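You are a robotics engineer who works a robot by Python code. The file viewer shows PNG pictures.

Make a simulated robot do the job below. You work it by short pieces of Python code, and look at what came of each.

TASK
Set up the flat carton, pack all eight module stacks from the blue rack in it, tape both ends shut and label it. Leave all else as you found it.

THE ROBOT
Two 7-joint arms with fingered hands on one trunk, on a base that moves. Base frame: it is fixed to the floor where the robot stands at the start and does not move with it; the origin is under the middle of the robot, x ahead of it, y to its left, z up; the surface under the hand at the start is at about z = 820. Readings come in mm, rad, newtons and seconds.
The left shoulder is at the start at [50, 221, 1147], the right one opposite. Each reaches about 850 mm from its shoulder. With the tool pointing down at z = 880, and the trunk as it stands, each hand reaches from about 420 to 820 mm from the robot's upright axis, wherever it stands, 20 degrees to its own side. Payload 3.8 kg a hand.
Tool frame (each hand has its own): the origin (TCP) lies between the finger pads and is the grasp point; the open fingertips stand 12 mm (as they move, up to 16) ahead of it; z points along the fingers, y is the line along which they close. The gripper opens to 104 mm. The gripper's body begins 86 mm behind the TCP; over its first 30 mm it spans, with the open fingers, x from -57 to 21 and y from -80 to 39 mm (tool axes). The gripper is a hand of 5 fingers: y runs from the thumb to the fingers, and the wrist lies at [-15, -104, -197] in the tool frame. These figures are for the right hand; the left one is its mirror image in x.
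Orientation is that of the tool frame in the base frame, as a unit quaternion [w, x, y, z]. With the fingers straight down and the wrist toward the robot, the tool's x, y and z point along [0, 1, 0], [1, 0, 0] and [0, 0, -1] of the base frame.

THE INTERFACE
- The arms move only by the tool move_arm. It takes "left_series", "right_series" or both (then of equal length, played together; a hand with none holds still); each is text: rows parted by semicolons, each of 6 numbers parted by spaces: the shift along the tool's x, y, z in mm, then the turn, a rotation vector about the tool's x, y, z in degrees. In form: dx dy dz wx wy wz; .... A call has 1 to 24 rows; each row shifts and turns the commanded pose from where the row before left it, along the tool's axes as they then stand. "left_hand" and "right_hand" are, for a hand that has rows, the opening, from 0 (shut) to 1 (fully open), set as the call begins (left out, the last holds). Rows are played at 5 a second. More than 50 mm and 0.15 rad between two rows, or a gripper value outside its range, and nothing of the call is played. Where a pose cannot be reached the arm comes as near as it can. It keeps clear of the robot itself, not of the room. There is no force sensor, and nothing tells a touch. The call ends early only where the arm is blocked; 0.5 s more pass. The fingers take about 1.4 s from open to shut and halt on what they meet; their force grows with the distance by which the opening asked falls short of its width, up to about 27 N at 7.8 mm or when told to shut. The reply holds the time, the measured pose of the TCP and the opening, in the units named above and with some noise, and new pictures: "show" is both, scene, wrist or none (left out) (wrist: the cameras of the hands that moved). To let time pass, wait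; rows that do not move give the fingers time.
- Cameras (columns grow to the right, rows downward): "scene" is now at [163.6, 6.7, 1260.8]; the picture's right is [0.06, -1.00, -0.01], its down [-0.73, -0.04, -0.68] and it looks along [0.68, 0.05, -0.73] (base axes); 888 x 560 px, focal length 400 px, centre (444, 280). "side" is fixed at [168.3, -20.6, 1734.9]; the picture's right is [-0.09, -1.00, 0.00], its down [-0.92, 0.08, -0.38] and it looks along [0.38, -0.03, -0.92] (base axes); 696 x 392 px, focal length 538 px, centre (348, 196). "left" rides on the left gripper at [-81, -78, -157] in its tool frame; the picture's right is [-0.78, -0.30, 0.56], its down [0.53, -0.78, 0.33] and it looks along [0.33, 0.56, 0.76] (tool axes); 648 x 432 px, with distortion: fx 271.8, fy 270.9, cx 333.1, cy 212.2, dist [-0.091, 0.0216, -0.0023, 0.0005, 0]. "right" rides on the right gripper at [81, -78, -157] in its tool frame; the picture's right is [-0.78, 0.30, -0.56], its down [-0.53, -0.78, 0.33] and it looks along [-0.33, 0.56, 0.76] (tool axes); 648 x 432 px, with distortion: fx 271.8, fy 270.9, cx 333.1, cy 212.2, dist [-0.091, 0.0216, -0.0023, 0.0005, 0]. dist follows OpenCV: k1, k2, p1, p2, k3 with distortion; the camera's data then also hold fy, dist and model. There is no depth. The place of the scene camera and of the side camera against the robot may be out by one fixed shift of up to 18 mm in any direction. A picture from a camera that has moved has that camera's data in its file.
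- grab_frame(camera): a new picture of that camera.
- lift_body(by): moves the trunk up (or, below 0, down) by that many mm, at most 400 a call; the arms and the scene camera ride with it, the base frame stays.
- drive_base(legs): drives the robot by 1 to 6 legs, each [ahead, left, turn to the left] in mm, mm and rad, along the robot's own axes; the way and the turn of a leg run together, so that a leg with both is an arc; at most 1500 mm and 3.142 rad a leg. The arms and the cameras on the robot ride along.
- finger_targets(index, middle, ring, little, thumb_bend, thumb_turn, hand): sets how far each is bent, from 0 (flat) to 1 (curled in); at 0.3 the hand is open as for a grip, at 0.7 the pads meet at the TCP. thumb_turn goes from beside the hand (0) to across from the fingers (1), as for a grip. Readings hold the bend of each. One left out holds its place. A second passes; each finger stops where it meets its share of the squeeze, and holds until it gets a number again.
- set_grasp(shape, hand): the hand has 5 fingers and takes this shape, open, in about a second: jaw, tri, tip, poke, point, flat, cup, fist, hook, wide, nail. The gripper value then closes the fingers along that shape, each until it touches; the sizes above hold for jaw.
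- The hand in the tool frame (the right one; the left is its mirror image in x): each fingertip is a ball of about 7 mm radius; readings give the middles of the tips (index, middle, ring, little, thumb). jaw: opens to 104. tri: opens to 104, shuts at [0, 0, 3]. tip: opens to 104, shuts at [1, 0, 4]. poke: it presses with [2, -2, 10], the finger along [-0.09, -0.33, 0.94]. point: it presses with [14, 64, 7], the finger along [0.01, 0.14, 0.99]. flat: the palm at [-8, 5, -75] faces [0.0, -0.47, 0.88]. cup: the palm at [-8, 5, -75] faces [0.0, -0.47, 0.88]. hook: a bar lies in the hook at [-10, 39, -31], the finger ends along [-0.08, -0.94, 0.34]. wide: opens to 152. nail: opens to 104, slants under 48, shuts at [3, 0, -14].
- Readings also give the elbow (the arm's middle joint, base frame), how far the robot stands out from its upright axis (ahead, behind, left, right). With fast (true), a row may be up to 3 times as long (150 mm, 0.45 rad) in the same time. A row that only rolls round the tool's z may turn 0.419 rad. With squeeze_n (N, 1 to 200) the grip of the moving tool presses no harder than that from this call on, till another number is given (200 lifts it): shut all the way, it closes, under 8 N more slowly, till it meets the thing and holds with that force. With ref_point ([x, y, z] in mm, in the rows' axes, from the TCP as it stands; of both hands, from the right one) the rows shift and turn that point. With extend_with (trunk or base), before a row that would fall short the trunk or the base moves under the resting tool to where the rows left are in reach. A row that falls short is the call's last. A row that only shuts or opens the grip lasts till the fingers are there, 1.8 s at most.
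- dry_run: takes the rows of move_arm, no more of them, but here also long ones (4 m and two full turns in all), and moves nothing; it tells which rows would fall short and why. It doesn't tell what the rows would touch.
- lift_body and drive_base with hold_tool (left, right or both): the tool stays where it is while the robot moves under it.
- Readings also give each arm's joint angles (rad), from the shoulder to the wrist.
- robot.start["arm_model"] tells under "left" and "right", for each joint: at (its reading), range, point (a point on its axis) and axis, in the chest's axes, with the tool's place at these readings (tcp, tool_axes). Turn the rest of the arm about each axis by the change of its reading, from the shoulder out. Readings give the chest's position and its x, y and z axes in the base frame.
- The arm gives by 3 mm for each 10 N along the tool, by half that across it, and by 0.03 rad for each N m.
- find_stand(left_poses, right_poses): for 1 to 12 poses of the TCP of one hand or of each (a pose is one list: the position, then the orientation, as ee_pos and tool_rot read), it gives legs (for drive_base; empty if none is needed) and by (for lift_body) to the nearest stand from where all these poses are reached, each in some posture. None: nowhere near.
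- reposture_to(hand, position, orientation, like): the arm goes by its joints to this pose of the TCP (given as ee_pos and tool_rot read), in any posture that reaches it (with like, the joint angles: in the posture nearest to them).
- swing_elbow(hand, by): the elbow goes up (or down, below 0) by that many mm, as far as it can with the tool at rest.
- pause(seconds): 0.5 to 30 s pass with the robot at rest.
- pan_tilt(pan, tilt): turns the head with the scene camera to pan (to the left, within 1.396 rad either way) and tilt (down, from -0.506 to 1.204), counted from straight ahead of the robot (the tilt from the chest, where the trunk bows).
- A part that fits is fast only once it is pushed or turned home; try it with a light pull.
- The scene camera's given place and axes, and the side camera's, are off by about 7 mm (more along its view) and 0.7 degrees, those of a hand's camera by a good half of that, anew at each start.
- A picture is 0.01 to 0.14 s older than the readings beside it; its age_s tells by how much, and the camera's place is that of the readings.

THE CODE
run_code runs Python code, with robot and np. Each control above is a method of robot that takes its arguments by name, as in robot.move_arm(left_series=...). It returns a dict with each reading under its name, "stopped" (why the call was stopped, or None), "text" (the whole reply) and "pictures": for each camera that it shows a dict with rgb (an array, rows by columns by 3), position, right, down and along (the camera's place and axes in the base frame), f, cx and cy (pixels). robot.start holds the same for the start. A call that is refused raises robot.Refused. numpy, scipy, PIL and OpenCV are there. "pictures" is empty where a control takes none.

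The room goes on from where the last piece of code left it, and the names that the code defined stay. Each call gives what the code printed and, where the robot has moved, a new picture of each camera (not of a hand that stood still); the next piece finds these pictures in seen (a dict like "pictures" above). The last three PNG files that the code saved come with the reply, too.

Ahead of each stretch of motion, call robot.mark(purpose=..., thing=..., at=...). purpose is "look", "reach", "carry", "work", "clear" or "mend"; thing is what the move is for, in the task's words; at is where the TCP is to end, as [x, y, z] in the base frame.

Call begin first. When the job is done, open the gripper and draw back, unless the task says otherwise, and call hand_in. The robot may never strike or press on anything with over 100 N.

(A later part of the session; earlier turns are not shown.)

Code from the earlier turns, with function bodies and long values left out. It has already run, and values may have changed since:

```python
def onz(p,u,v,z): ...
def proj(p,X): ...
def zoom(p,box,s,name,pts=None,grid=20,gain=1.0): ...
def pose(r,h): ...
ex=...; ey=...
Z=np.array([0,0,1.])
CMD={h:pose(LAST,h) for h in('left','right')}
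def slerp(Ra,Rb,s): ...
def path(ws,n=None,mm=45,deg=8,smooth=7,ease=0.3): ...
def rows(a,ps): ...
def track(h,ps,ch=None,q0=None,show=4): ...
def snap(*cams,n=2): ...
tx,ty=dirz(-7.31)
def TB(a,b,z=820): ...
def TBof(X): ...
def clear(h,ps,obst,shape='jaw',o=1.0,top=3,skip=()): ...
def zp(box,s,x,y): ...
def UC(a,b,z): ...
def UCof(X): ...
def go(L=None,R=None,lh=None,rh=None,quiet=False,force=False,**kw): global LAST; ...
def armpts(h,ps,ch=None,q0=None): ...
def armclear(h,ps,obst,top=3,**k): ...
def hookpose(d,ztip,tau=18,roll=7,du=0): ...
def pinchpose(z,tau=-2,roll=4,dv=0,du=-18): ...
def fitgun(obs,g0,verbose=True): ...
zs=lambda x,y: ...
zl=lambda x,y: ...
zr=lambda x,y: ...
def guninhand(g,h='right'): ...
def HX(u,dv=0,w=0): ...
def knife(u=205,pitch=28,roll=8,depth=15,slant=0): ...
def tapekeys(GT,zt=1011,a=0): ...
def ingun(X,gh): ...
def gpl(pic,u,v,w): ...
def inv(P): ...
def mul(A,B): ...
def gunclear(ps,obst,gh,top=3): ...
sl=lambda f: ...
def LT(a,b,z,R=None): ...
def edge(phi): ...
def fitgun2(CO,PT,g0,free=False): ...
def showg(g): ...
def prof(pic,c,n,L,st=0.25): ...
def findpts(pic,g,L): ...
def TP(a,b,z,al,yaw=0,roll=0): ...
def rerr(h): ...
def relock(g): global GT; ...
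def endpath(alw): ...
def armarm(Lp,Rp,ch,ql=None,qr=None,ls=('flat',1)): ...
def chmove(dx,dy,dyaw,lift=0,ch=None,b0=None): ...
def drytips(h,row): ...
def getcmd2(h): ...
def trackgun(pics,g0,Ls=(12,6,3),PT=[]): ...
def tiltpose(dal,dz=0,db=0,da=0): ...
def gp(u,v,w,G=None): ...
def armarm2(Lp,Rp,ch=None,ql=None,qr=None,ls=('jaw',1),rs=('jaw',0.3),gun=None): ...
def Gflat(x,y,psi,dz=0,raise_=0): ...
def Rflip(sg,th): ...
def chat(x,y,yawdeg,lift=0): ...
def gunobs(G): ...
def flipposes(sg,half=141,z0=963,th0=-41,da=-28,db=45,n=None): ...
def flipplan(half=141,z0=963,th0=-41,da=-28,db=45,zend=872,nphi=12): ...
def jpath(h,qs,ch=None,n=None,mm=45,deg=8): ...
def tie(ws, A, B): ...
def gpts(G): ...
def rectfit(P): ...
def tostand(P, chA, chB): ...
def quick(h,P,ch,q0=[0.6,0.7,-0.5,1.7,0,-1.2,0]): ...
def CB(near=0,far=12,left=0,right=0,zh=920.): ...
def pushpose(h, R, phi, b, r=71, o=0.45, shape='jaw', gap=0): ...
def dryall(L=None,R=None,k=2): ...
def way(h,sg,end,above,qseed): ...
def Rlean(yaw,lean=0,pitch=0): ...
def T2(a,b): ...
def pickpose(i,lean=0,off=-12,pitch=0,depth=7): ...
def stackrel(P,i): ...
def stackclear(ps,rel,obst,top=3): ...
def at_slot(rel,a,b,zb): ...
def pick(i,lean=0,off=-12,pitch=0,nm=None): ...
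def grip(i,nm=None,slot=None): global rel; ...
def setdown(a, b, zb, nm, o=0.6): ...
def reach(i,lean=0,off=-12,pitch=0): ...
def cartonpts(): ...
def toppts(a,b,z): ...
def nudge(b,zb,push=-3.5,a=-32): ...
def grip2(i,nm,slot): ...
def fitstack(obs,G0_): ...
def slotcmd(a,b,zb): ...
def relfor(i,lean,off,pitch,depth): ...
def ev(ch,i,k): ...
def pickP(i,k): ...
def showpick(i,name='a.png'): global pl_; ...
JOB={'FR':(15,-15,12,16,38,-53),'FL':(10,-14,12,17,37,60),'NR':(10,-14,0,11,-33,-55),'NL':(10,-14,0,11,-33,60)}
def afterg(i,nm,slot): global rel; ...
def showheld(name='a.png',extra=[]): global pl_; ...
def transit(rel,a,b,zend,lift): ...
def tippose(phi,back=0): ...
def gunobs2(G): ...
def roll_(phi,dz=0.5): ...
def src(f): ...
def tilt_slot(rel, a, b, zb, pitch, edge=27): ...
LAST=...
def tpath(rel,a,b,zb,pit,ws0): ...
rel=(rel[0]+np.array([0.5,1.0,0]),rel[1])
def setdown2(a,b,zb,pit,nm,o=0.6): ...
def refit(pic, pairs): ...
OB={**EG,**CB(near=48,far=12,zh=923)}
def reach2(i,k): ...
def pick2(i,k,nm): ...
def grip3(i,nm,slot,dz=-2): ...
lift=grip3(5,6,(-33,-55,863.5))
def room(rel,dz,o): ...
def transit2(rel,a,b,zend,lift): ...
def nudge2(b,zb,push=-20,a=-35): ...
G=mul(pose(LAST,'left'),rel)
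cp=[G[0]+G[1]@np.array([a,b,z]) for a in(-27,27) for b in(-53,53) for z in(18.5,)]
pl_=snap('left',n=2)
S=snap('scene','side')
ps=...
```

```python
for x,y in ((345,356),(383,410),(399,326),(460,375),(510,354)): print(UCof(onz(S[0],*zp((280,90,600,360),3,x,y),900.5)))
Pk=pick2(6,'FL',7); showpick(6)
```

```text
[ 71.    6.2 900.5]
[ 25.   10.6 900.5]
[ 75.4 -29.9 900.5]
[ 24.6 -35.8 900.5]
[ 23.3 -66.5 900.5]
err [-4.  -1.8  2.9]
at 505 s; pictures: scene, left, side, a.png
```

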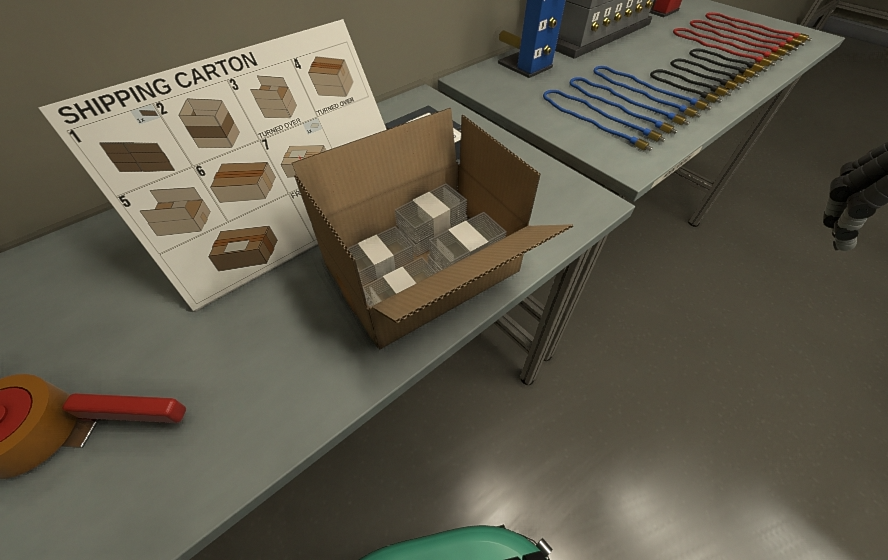

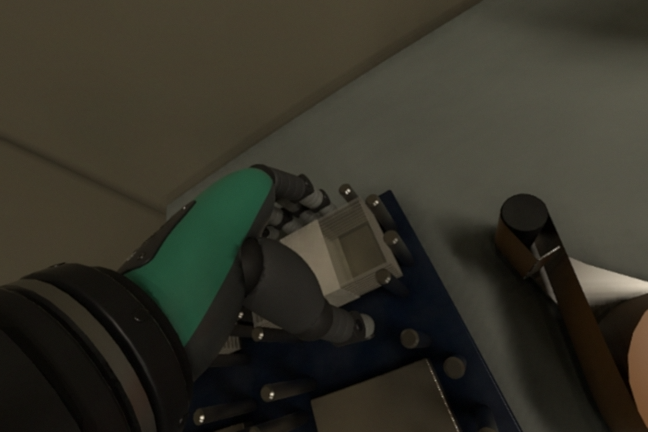

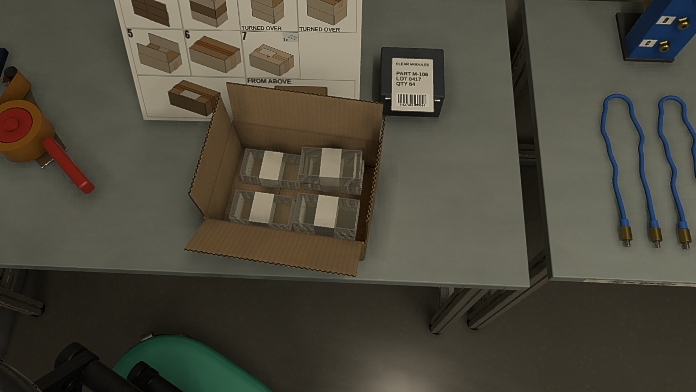

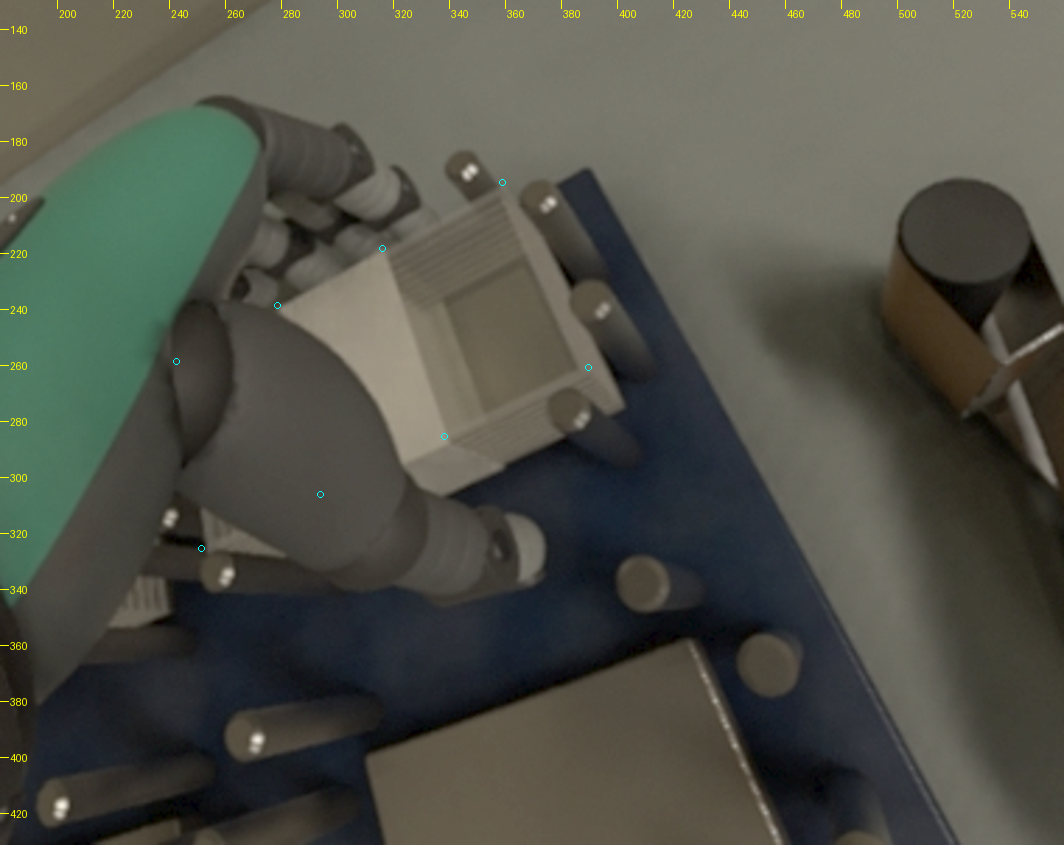

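```python
def grip3(i,nm,slot,d):
    p,R=CMD['left']; T=(p+d,R)
    go(L=[T]*3,lh=0.0,quiet=True,squeeze_n=200)
    for _ in range(2):
        if LAST['left_width']>47: globals()['LAST']=robot.pause(seconds=0.5)
    print('grip',LAST['left_width'],LAST['left_fingertips']); assert 39<LAST['left_width']<50
    return afterg(i,nm,slot)
lift=grip3(6,7,(30,64,863.5),tx*3-Z*2+ty*1)
showheld()
for pit in (0,4,7):
  for a in (28,31,34):
    for b in (64,):
      print('FL',pit,a,b,end=' '); clear('left',[tilt_slot(rel,a,b,863.5,pit,edge=21)],CB(48,12,zh=923),'jaw',0.58,3)
S=snap('side','scene',n=2); zoom(S[0],(220,130,380,250),6,'b.png',gain=1.5,pts=proj(S[0],[UC(50+a,-50+b,900.5) for a in(-27,27) for b in(-53,-17,17,53)]+[UC(48+a,60+b,864) for a in(-27,27) for b in(-53,-17,17,53)]+toppts(-36,-56,900.5)+toppts(-35,60,864)))
```

```text
grip 45.2 [[-6.4, 29.1, 4.0], [10.9, 30.0, 4.1], [28.3, 30.0, 0.2], [43.1, 29.8, -11.9], [0.9, -34.1, 3.6]]
shift -1.1 rel [17.2 -2.2 -1.2]
FL 0 28 64 left clear: [((0, 'mid', 0), 'farW'), ((4, 'ring', 0), 'farF'), ((8, 'palm', 0), 'leftF')]
FL 0 31 64 left clear: [((-3, 'mid', 0), 'farW'), ((1, 'ring', 0), 'farF'), ((8, 'palm', 0), 'leftF')]
FL 0 34 64 left clear: [((-6, 'mid', 0), 'farW'), ((0, 'ring', 0), 'farF'), ((8, 'palm', 0), 'leftF')]
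FL 4 28 64 left clear: [((3, 'mid', 0), 'farW'), ((5, 'mid', 0), 'farF'), ((8, 'palm', 0), 'leftF')]
FL 4 31 64 left clear: [((0, 'mid', 0), 'farW'), ((2, 'mid', 0), 'farF'), ((8, 'palm', 0), 'leftF')]
FL 4 34 64 left clear: [((-3, 'mid', 0), 'farW'), ((-1, 'mid', 0), 'farF'), ((8, 'palm', 0), 'leftF')]
FL 7 28 64 left clear: [((6, 'mid', 0), 'farW'), ((6, 'wrist', 0), 'leftF'), ((7, 'mid', 0), 'farF')]
FL 7 31 64 left clear: [((3, 'mid', 0), 'farW'), ((4, 'mid', 0), 'farF'), ((6, 'wrist', 0), 'leftF')]
FL 7 34 64 left clear: [((0, 'mid', 0), 'farW'), ((1, 'mid', 0), 'farF'), ((6, 'wrist', 0), 'leftF')]
at 507 s; pictures: scene, left, side, a.png, b.png
```

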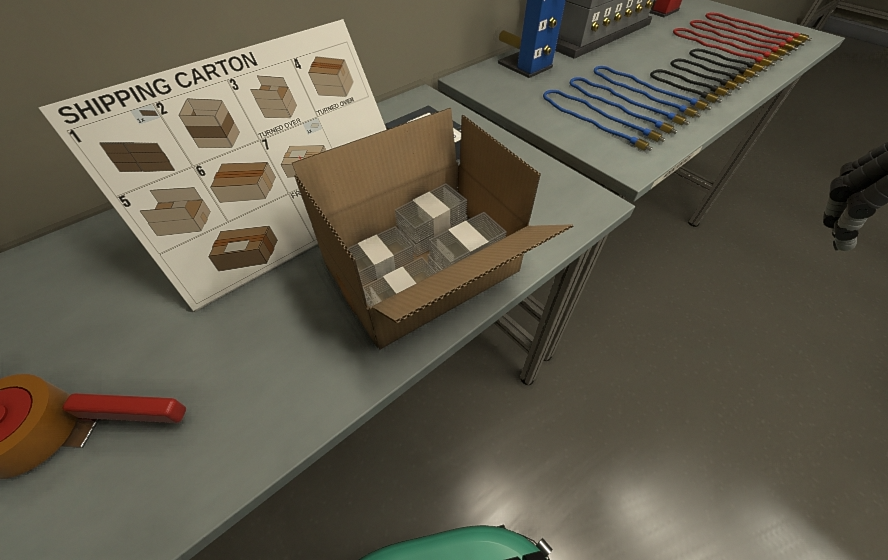

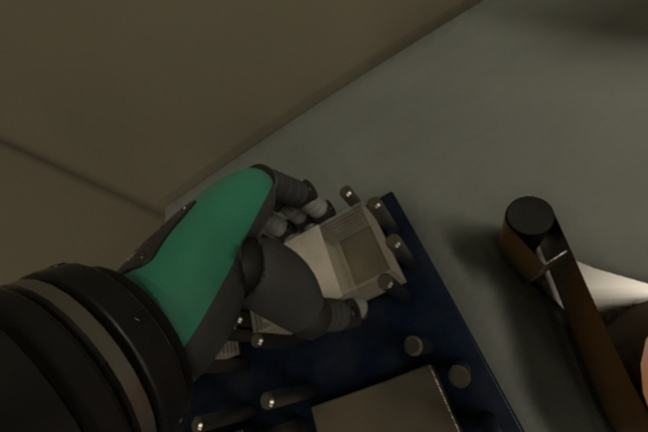

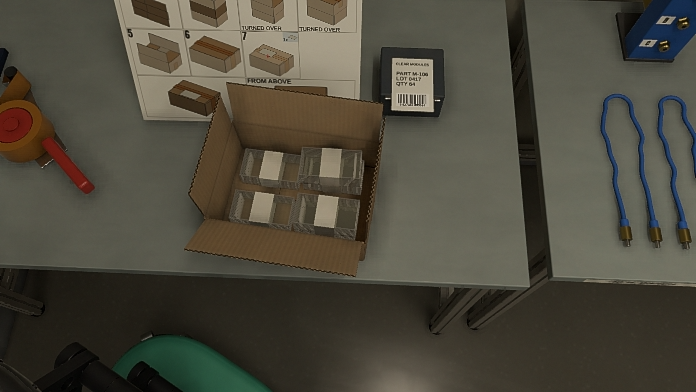

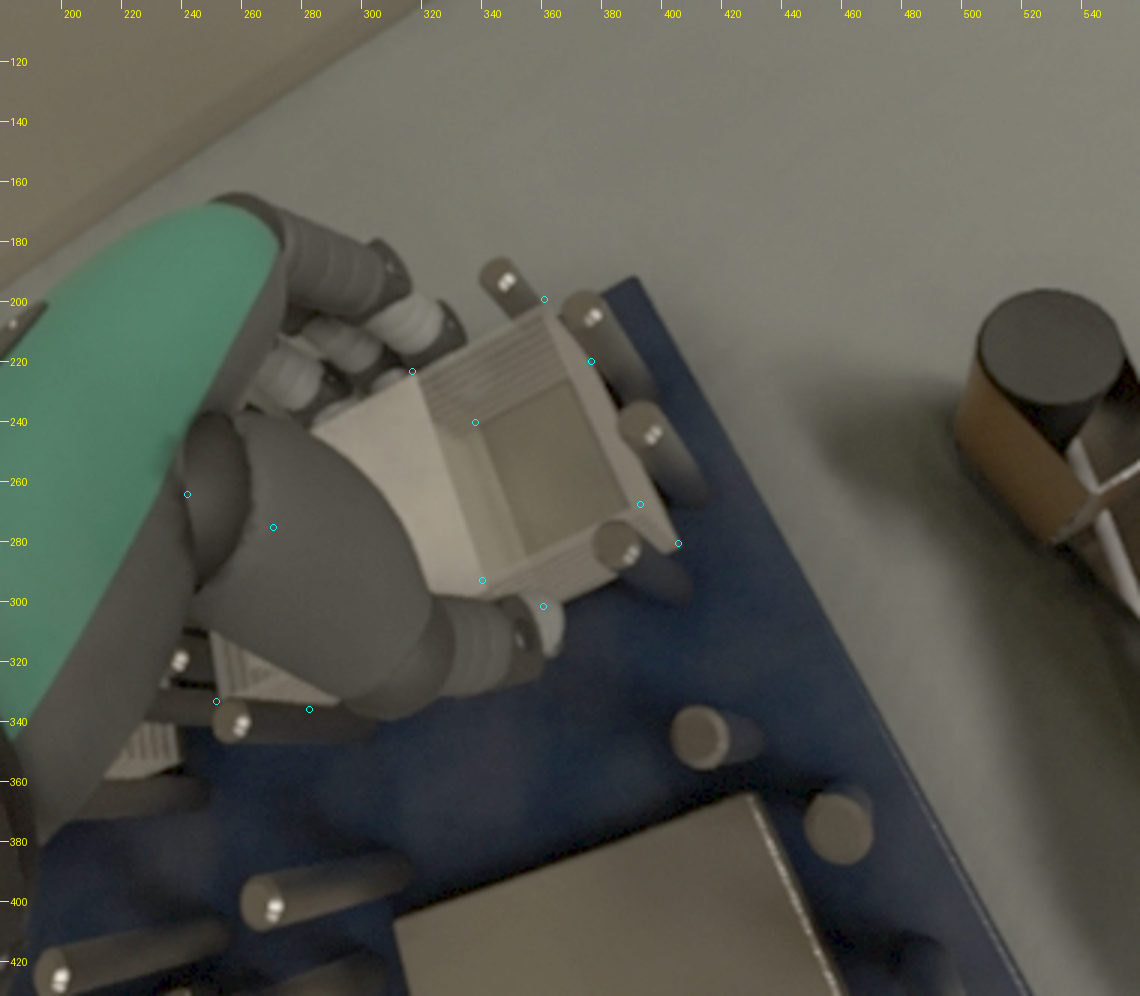

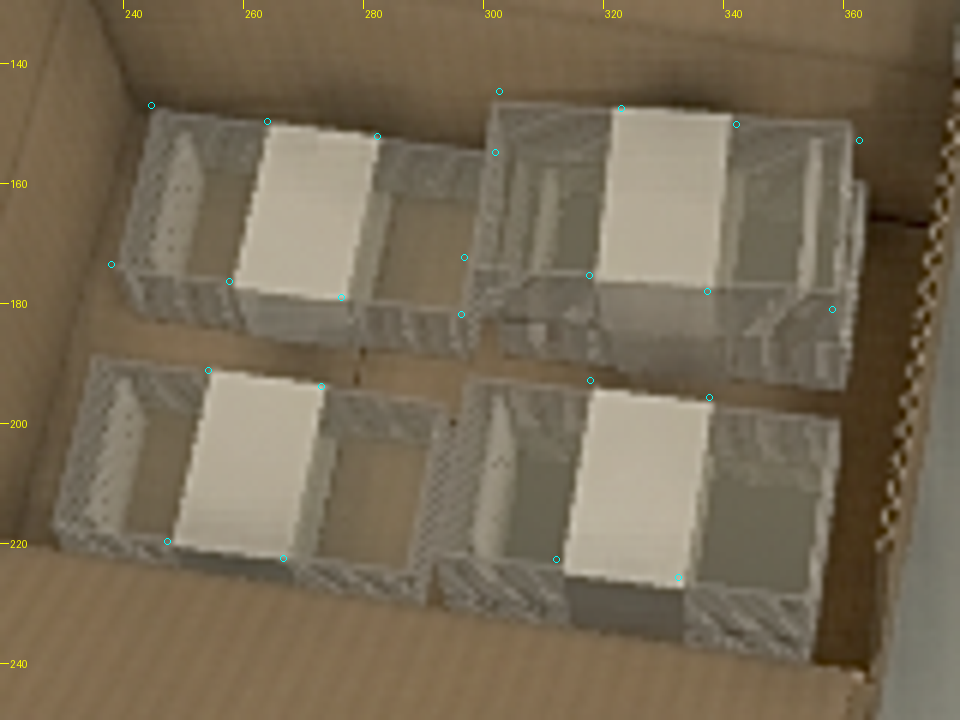

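```python
def transit3(rel,a,b,zb,pit,lift,edge=20):
    P=tilt_slot(rel,a-1,b,zb+12,pit,edge); S=lift[-1]; ta,tb,_=TBof(S[0])[0]
    ws=[S,(S[0]+Z*25-ty*12,S[1]),(TB((ta+240)/2,(tb+640)/2,1012),slerp(S[1],P[1],.4)),at_slot(rel,40,215,1040),at_slot(rel,(25+a)/2,54,1040),tilt_slot(rel,a*.6,50,995,pit*.5,edge),tilt_slot(rel,a-6,b+2,zb+55,pit,edge),P]
    return lift+path(ws,smooth=12,mm=38,deg=7)
ps=transit3(rel,30,67,863.5,5,lift)
print(len(ps),track('left',ps,show=0)[1:]); clear('left',ps[3:],OB,'jaw',0.5,4); stackclear(ps[3:],rel,{**OB,'FR':('box',UC(50,-48,882),np.column_stack([ex,ey,Z]),np.array([27,53,18.3]))},4); armclear('left',ps,OB)
go(L=ps)
print(LAST['left_width'],LAST['left_fingertips'])
showheld(extra=toppts(50,-49,900.5)+toppts(-35,60,864))
S=snap('scene','side')
G=mul(pose(LAST,'left'),rel); print(UCof(G[0]-Z*18.5)); cp=[G[0]+G[1]@np.array([a,b,z]) for a in(-27,27) for b in(-53,53) for z in(18.5,)]
zoom(S[0],(280,90,600,360),3,'c.png',pts=proj(S[0],cp+cartonpts()))
```

```text
30 (np.float64(0.003342952031851036), np.float64(0.35835001883887196))
left clear: [((5, 'palm', 26), 'leftF'), ((6, 'mid', 26), 'farF'), ((7, 'mid', 26), 'farW'), ((20, 'lit', 26), 'leftW')]
stack clear: [((9, 25), 'leftF'), ((9, 25), 'leftW'), ((9, 26), 'FR'), ((30, 0), 'rack')]
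left arm clear: [((25, 9, 29), 'leftF'), ((66, 9, 29), 'nearF'), ((104, 9, 29), 'nearW')]
left [581.5  87.9 897.9] err [-1.4 -3.   1.5] 0.4deg w 41.5 q [1.3, 0.32, -1.6, 1.57, 0.51, -1.41, 1.83] elb [558.0, 478.0, 1135.0]
right [ 115.5  -85.6 1080.2] err [-0.5 -4.  -1.1] 0.1deg w 32.6 q [-0.46, 0.88, 1.13, 2.14, 1.76, -1.79, -0.7] elb [-161.0, 72.0, 1082.0]
t 514.1 stopped None chest [138.3, 429.4, 1232.3] base [144.8, 424.0, -0.631]
41.5 [[-5.9, 28.7, 4.9], [11.3, 29.1, 4.2], [27.2, 28.9, -0.3], [42.4, 28.7, -11.7], [1.3, -35.4, 2.6]]
[ 26.7  63.7 877.7]
at 514 s; pictures: scene, left, side, a.png, c.png
```

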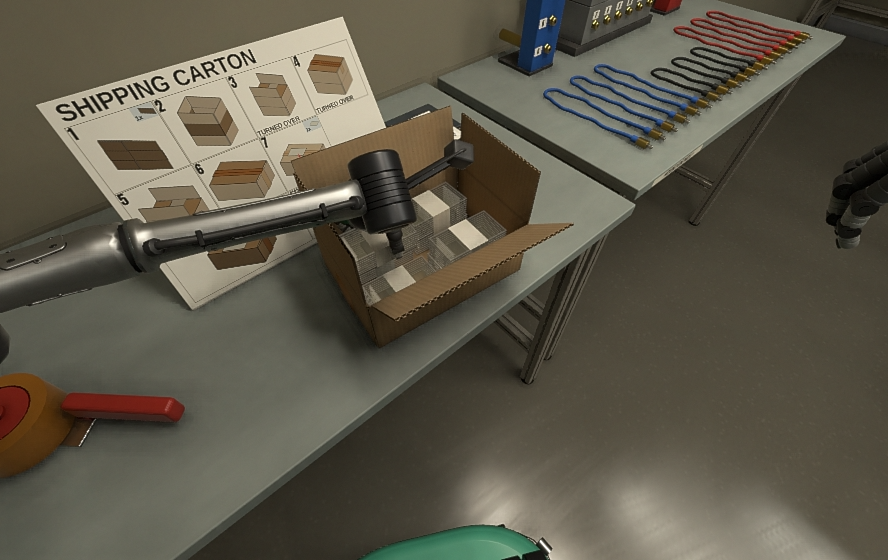

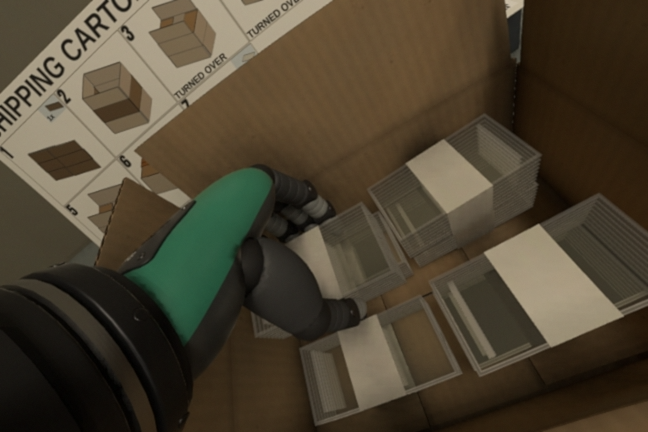

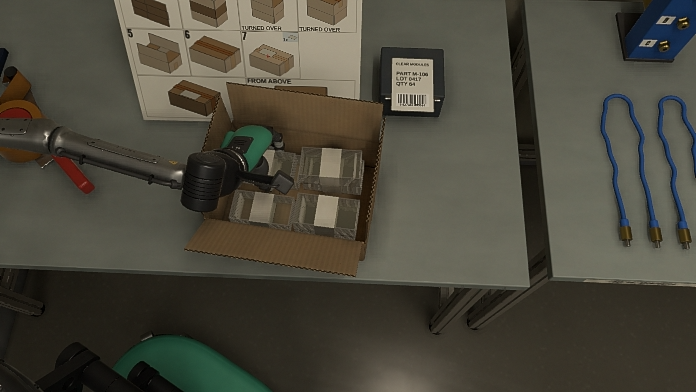

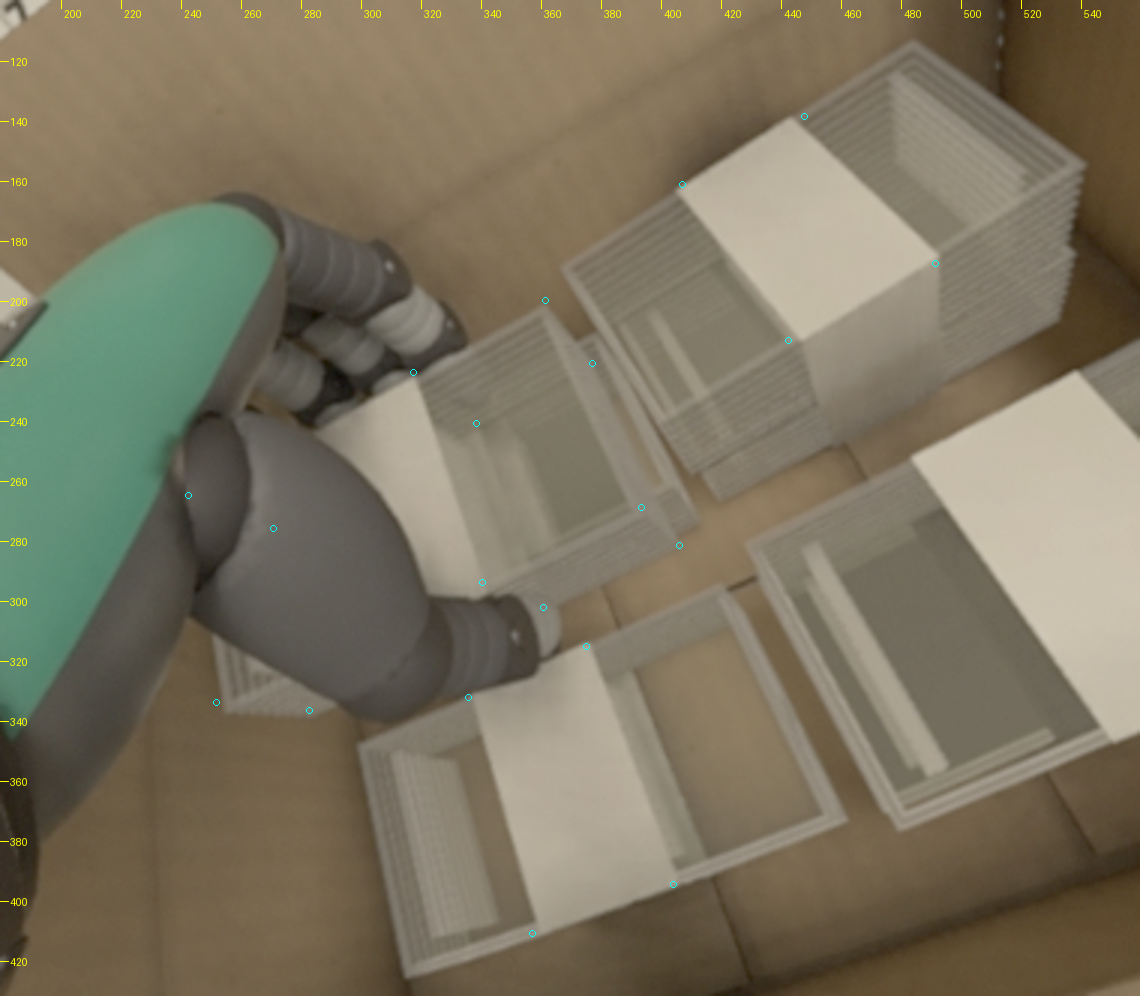

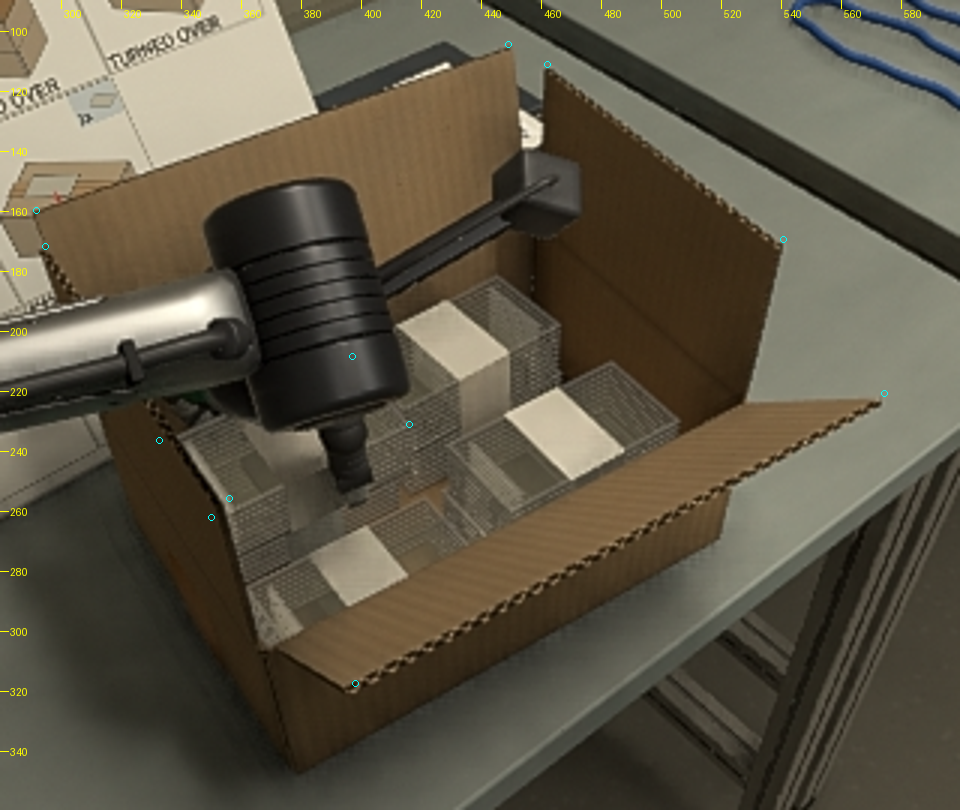

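```python
def setdown2(a,b,zb,pit,nm,o=0.6,edge=20):
    e=pose(LAST,'left')[0]-CMD['left'][0]; P=tilt_slot(rel,a,b,zb,pit,edge); T=(P[0]-e,P[1])
    go(L=[(T[0]+Z*3,T[1]),(T[0]-Z*0.5,T[1])],quiet=True); G=mul(pose(LAST,'left'),rel); print('err before',e.round(1),'stack at',UCof(G[0]))
    robot.mark(purpose='clear',thing='module stack %d'%nm,at=[float(x) for x in CMD['left'][0]+Z*200])
    go(L=[CMD['left']],lh=o,quiet=True); print(LAST['left_width'],LAST['left_fingertips'])
    p,R=CMD['left']; a_,b_,_=UCof(p)
    go(L=[(p+Z*12,R),(p+Z*40-ex*a_*.1,R),(p+Z*80-ex*a_*.35+ey*(8 if b_<0 else -4),R)],quiet=True)
setdown2(31,62.5,863.5,5,7,o=0.56)
pl_=snap('left',n=2); zoom(pl_,(180,130,560,432),3,'a.png',gain=1.8,pts=proj(pl_,toppts(30,62.5,900.5)+toppts(-35,60,864)))
S=snap('scene','side'); zoom(S[0],(280,90,600,360),3,'c.png',pts=proj(S[0],toppts(30,62.5,900.5)+cartonpts()))
for le in (9,6,3):
    JOB['NL']=(le,-15,0,16,-35,61)
    Pk,ps=reach2(7,'NL'); print(le,len(ps),track('left',ps,show=0)[1:]); clear('left',ps[:-3],OB,'jaw',0.75); armclear('left',ps,OB)
    print(robot.dry_run(left_series=rows(CMD['left'],[ps[k] for k in list(range(0,len(ps)-10,2))+list(range(len(ps)-10,len(ps)))]))['text'][:300])
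```

```text
err before [-1.4 -3.   1.5] stack at [ 29.1  63.7 882.3]
59.0 [[-5.1, 36.8, 4.1], [10.5, 35.9, 4.3], [28.1, 37.0, -0.9], [42.7, 38.9, -12.1], [0.0, -38.4, 2.7]]
9 25 (np.float64(2.2758055075307673), np.float64(0.08923638256071031))
left clear: [((27, 'lit', 0), 'leftF'), ((29, 'mid', 0), 'farF'), ((39, 'mid', 21), 'rack')]
left arm clear: [((118, 9, 0), 'leftF'), ((121, 9, 24), 'rack'), ((147, 9, 0), 'nearF')]
every row is in reach
left fingertips at the last pose, as now bent (base frame): [[940.0, 839.0, 865.0], [941.0, 856.0, 863.0], [944.0, 873.0, 864.0], [948.0, 889.0, 874.0], [866.0, 854.0, 866.0]]
6 25 (np.float64(0.07857854412279058), np.float64(0.0884128748767421))
left clear: [((27, 'lit', 0), 'leftF'), ((29, 'mid', 0), 'farF'), ((39, 'mid', 21), 'rack')]
left arm clear: [((118, 9, 0), 'leftF'), ((122, 9, 24), 'rack'), ((147, 9, 0), 'nearF')]
every row is in reach
left fingertips at the last pose, as now bent (base frame): [[940.0, 839.0, 865.0], [941.0, 856.0, 864.0], [944.0, 873.0, 866.0], [948.0, 889.0, 876.0], [866.0, 855.0, 866.0]]
3 25 (np.float64(0.019950763633477153), np.float64(0.17724135168872213))
left clear: [((28, 'thumb', 4), 'leftF'), ((29, 'mid', 0), 'farF'), ((40, 'mid', 21), 'rack')]
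left arm clear: [((118, 9, 0), 'leftF'), ((123, 9, 24), 'rack'), ((147, 9, 0), 'nearF')]
every row is in reach
left fingertips at the last pose, as now bent (base frame): [[940.0, 840.0, 865.0], [941.0, 857.0, 864.0], [944.0, 873.0, 867.0], [948.0, 889.0, 879.0], [867.0, 855.0, 866.0]]
at 518 s; pictures: scene, left, side, a.png, c.png
```

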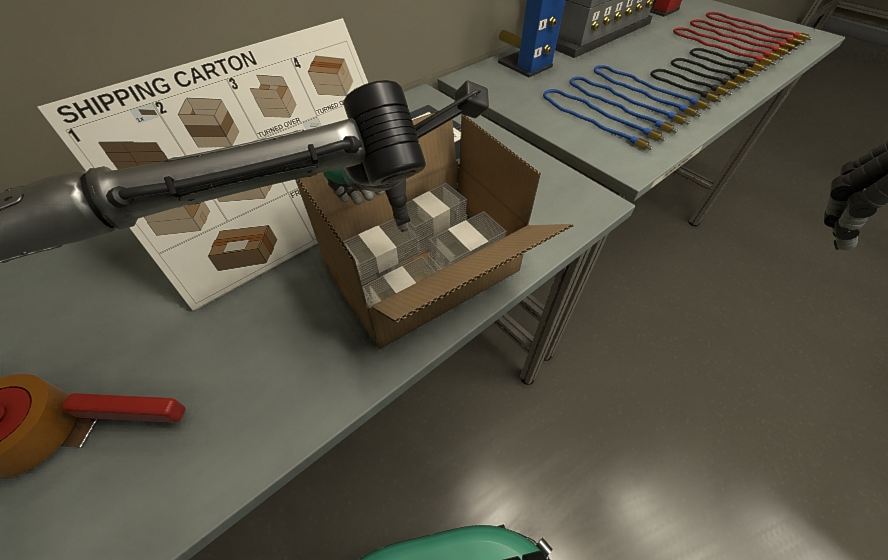

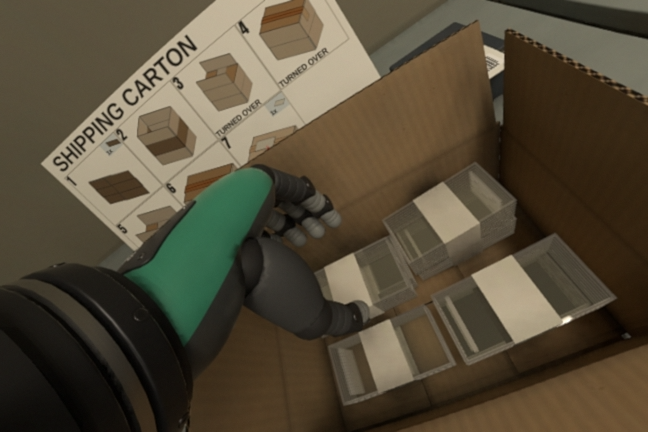

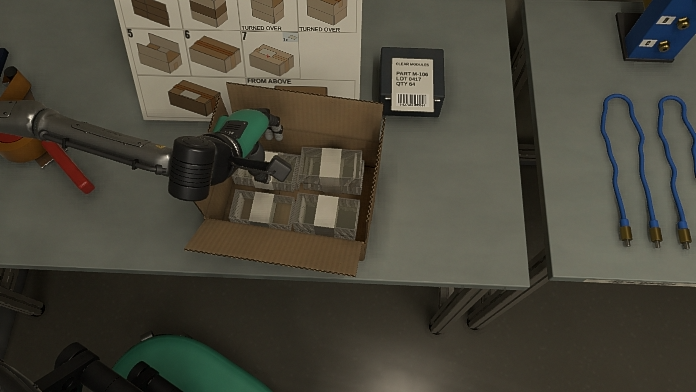

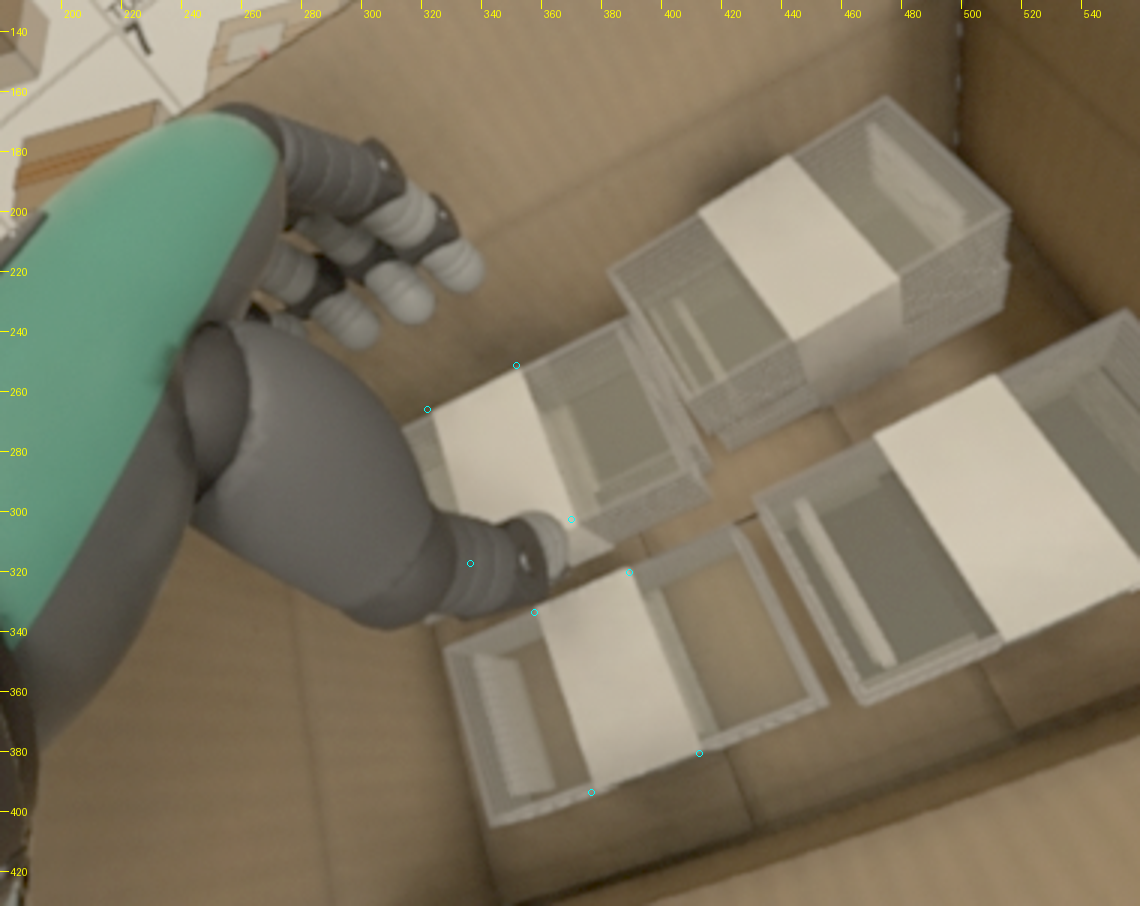

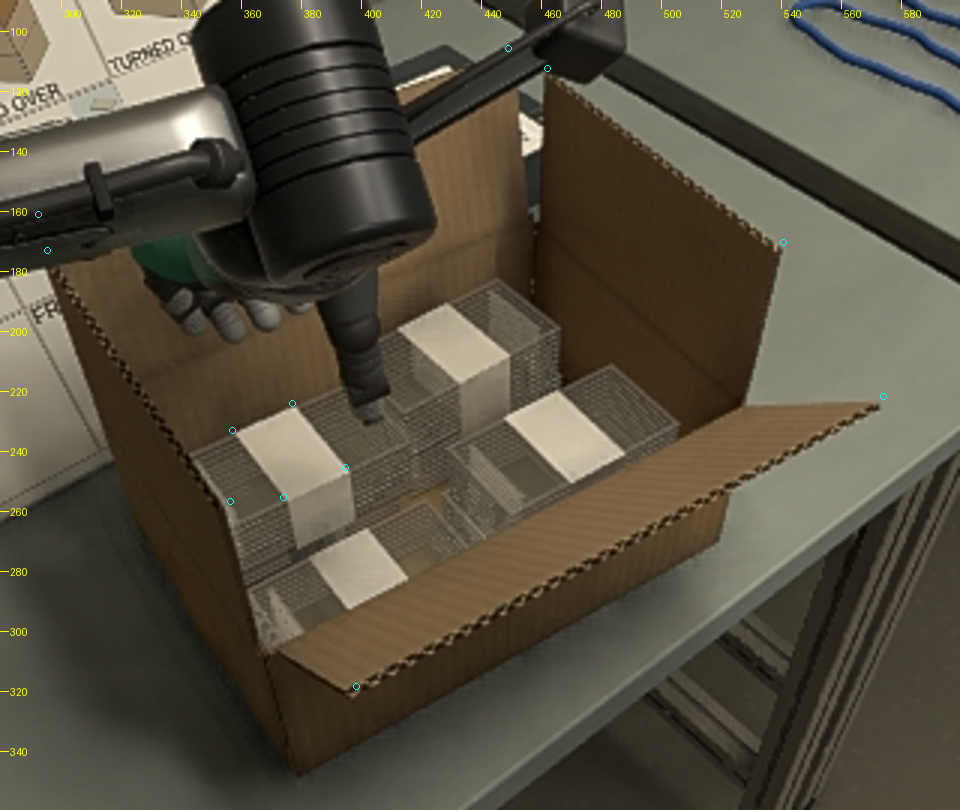

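```python
JOB['NL']=(6.5,-15,0,16,-35,61)
Pk=pick2(7,'NL',8); showpick(7)
```

```text
err [-4.  -1.7  1.6]
at 524 s; pictures: scene, left, side, a.png
```

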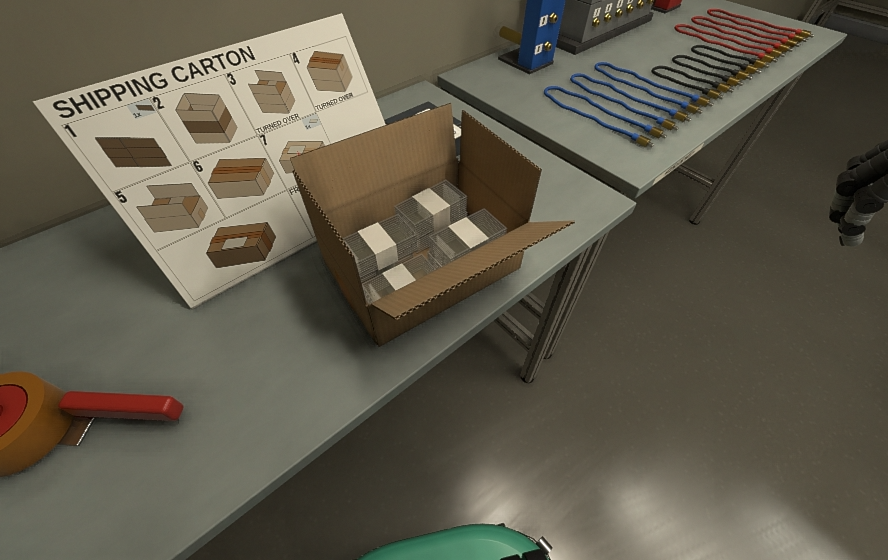

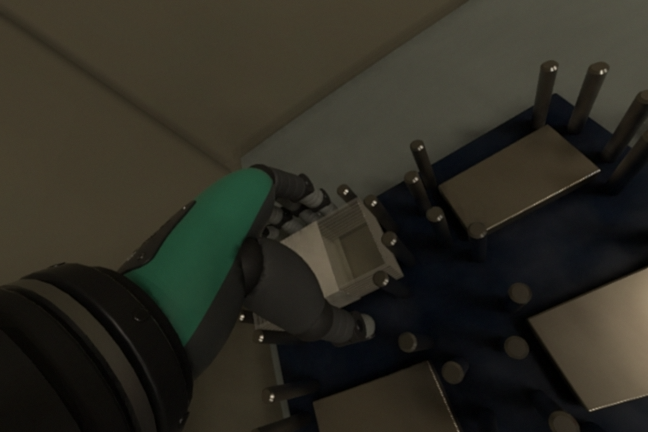

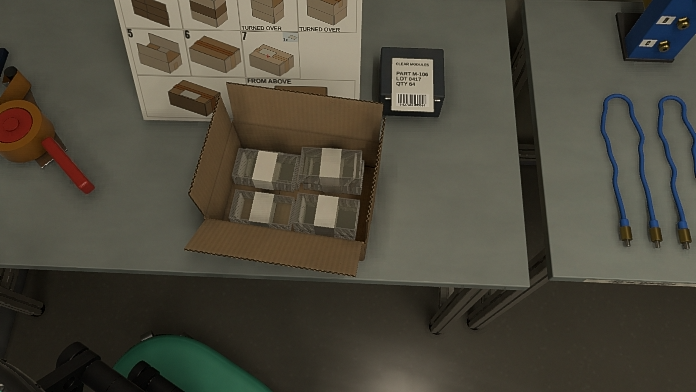

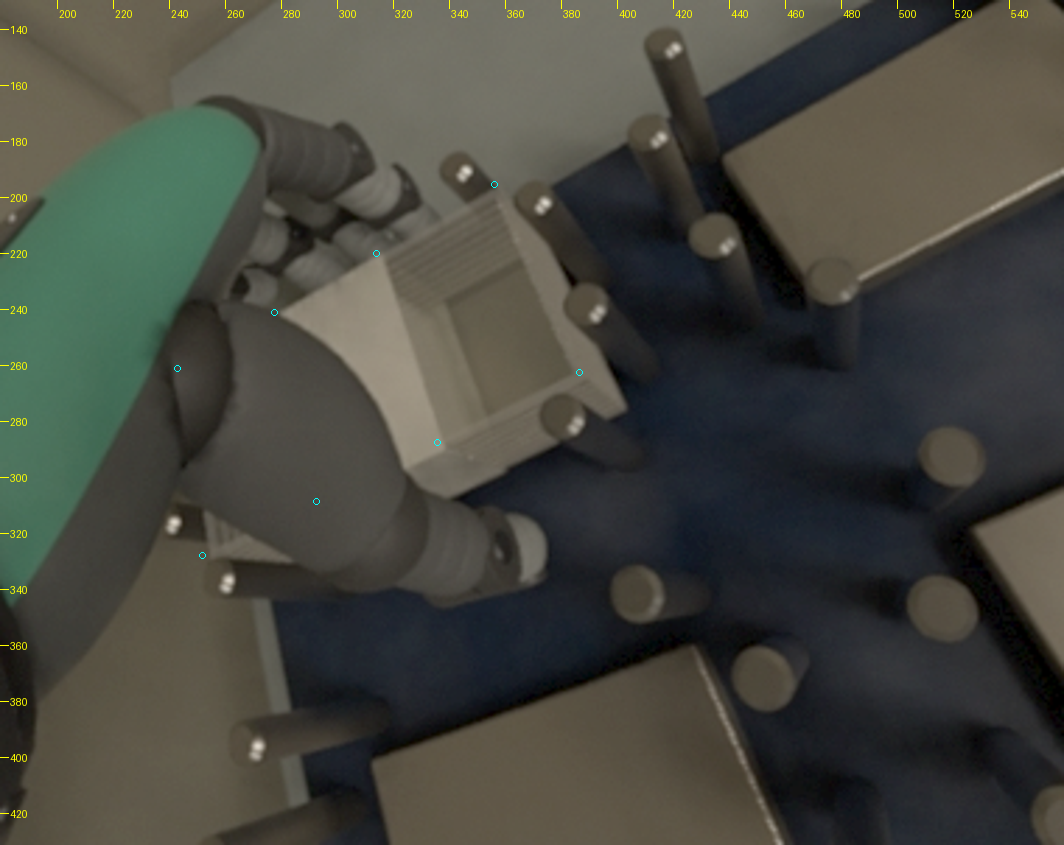

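```python
lift=grip3(7,8,(-35,61,863.5),tx*2-Z*2)
for dz in (0,10,20,25,30,33): print(dz,room(rel,dz,0.47),room(rel,dz,0.57))
ps=transit2(rel,-39,64,863.5+40,lift)
print(len(ps),track('left',ps,show=0)[1:]); clear('left',ps[3:],OB,'jaw',0.5,4); stackclear(ps[3:],rel,OB,4); armclear('left',ps,OB)
clear('left',[at_slot(rel,-36,61,863.5)],OB,'jaw',0.57,4); armclear('left',ps+[at_slot(rel,-36,61,863.5)],OB)
showheld()
```

```text
grip 43.8 [[-6.3, 31.2, 4.6], [11.2, 31.1, 3.8], [28.3, 31.0, 0.1], [42.1, 31.1, -11.2], [0.3, -32.8, 3.1]]
shift -2.4 rel [17.9 -0.9 -2.2]
0 (55.5, 50.5, 869.5) (58.2, 53.0, 869.4)
10 (52.3, 50.2, 879.5) (55.2, 52.6, 879.4)
20 (45.3, 48.7, 889.5) (49.3, 52.4, 889.4)
25 (39.5, 48.7, 894.5) (44.4, 52.4, 894.4)
30 (35.8, 47.1, 899.5) (41.3, 50.5, 899.4)
33 (None, 44.2, 902.5) (None, 48.8, 902.4)
34 (np.float64(0.021819776149681242), np.float64(0.11787430932100484))
left clear: [((7, 'thumb', 30), 'nearF'), ((7, 'thumb', 30), 'nearW'), ((15, 'palm', 30), 'leftF'), ((33, 'lit', 30), 'leftW')]
stack clear: [((12, 30), 'leftF'), ((12, 30), 'leftW'), ((24, 30), 'nearW'), ((27, 29), 'nearF')]
left arm clear: [((75, 9, 33), 'leftF'), ((82, 9, 33), 'nearF'), ((127, 9, 0), 'rack')]
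left clear: [((2, 'thumb', 0), 'nearW'), ((3, 'thumb', 0), 'nearF'), ((16, 'palm', 0), 'leftF'), ((25, 'lit', 0), 'leftW')]
left arm clear: [((43, 9, 34), 'nearF'), ((45, 9, 34), 'leftF'), ((108, 9, 34), 'nearW')]
at 526 s; pictures: scene, left, side, a.png
```

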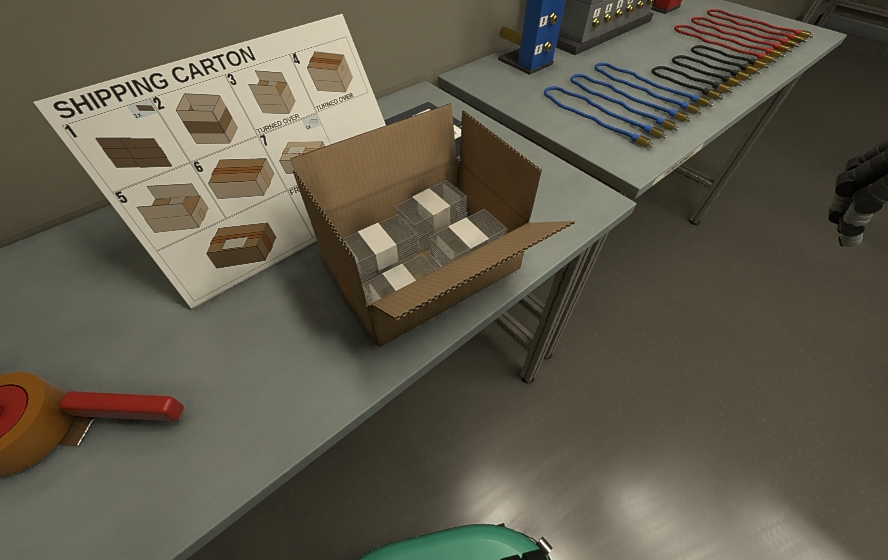

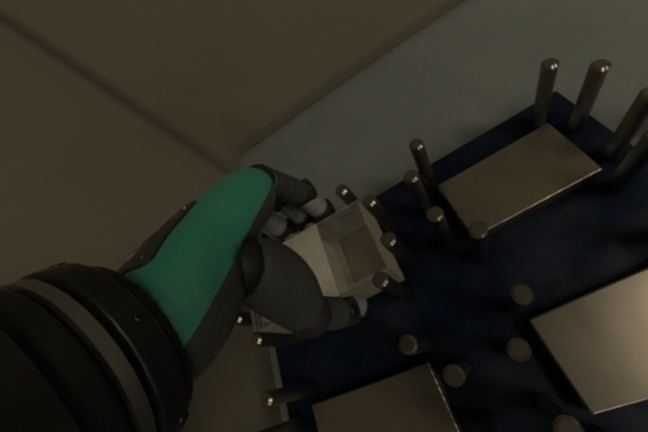

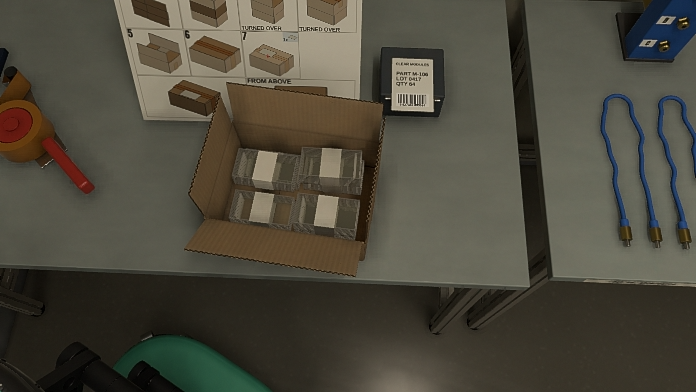

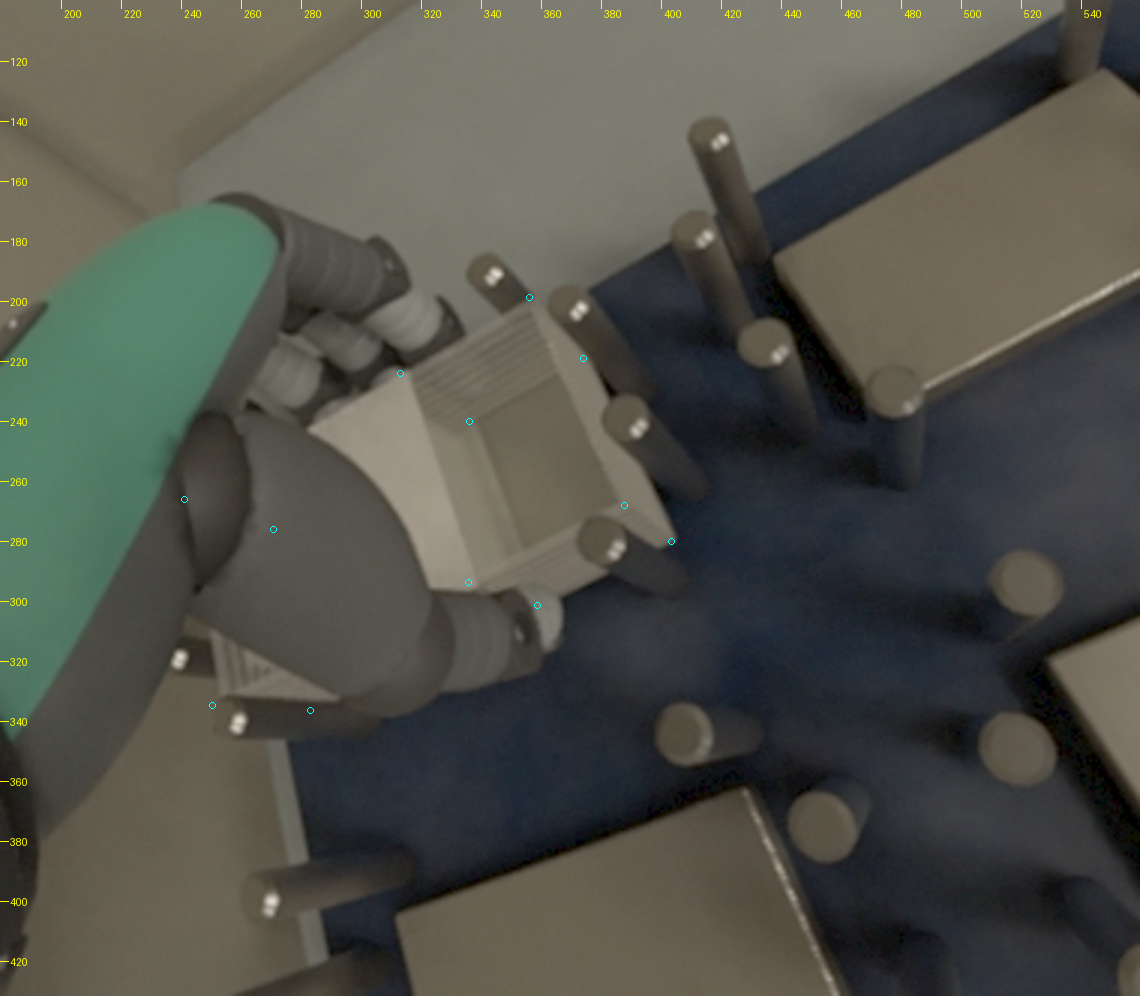

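```python
go(L=ps)
print(LAST['left_width'],LAST['left_fingertips'])
showheld(extra=toppts(28.5,61,900.5)+toppts(-36,-56,900.5))
S=snap('scene','side')
G=mul(pose(LAST,'left'),rel); print(UCof(G[0]-Z*18.5)); cp=[G[0]+G[1]@np.array([a,b,z]) for a in(-27,27) for b in(-53,53) for z in(18.5,)]
zoom(S[0],(280,90,600,360),3,'c.png',pts=proj(S[0],cp+cartonpts()))
```

```text
left [514.8  98.7 922.4] err [-1.5 -4.1  0.4] 0.2deg w 42.5 q [1.27, 0.27, -1.52, 1.7, 0.57, -1.62, 1.83] elb [550.0, 467.0, 1131.0]
right [ 115.6  -85.7 1080.2] err [-0.4 -4.1 -1.1] 0.1deg w 32.6 q [-0.46, 0.88, 1.13, 2.14, 1.76, -1.79, -0.7] elb [-160.0, 76.0, 1081.0]
t 534.5 stopped None chest [138.1, 428.4, 1232.6] base [144.8, 424.1, -0.631]
42.5 [[-6.2, 29.8, 3.7], [11.1, 30.0, 4.0], [28.0, 29.8, 0.0], [42.6, 29.7, -12.7], [0.5, -34.0, 2.8]]
[-39.5  59.7 903.9]
at 534 s; pictures: scene, left, side, a.png, c.png
```

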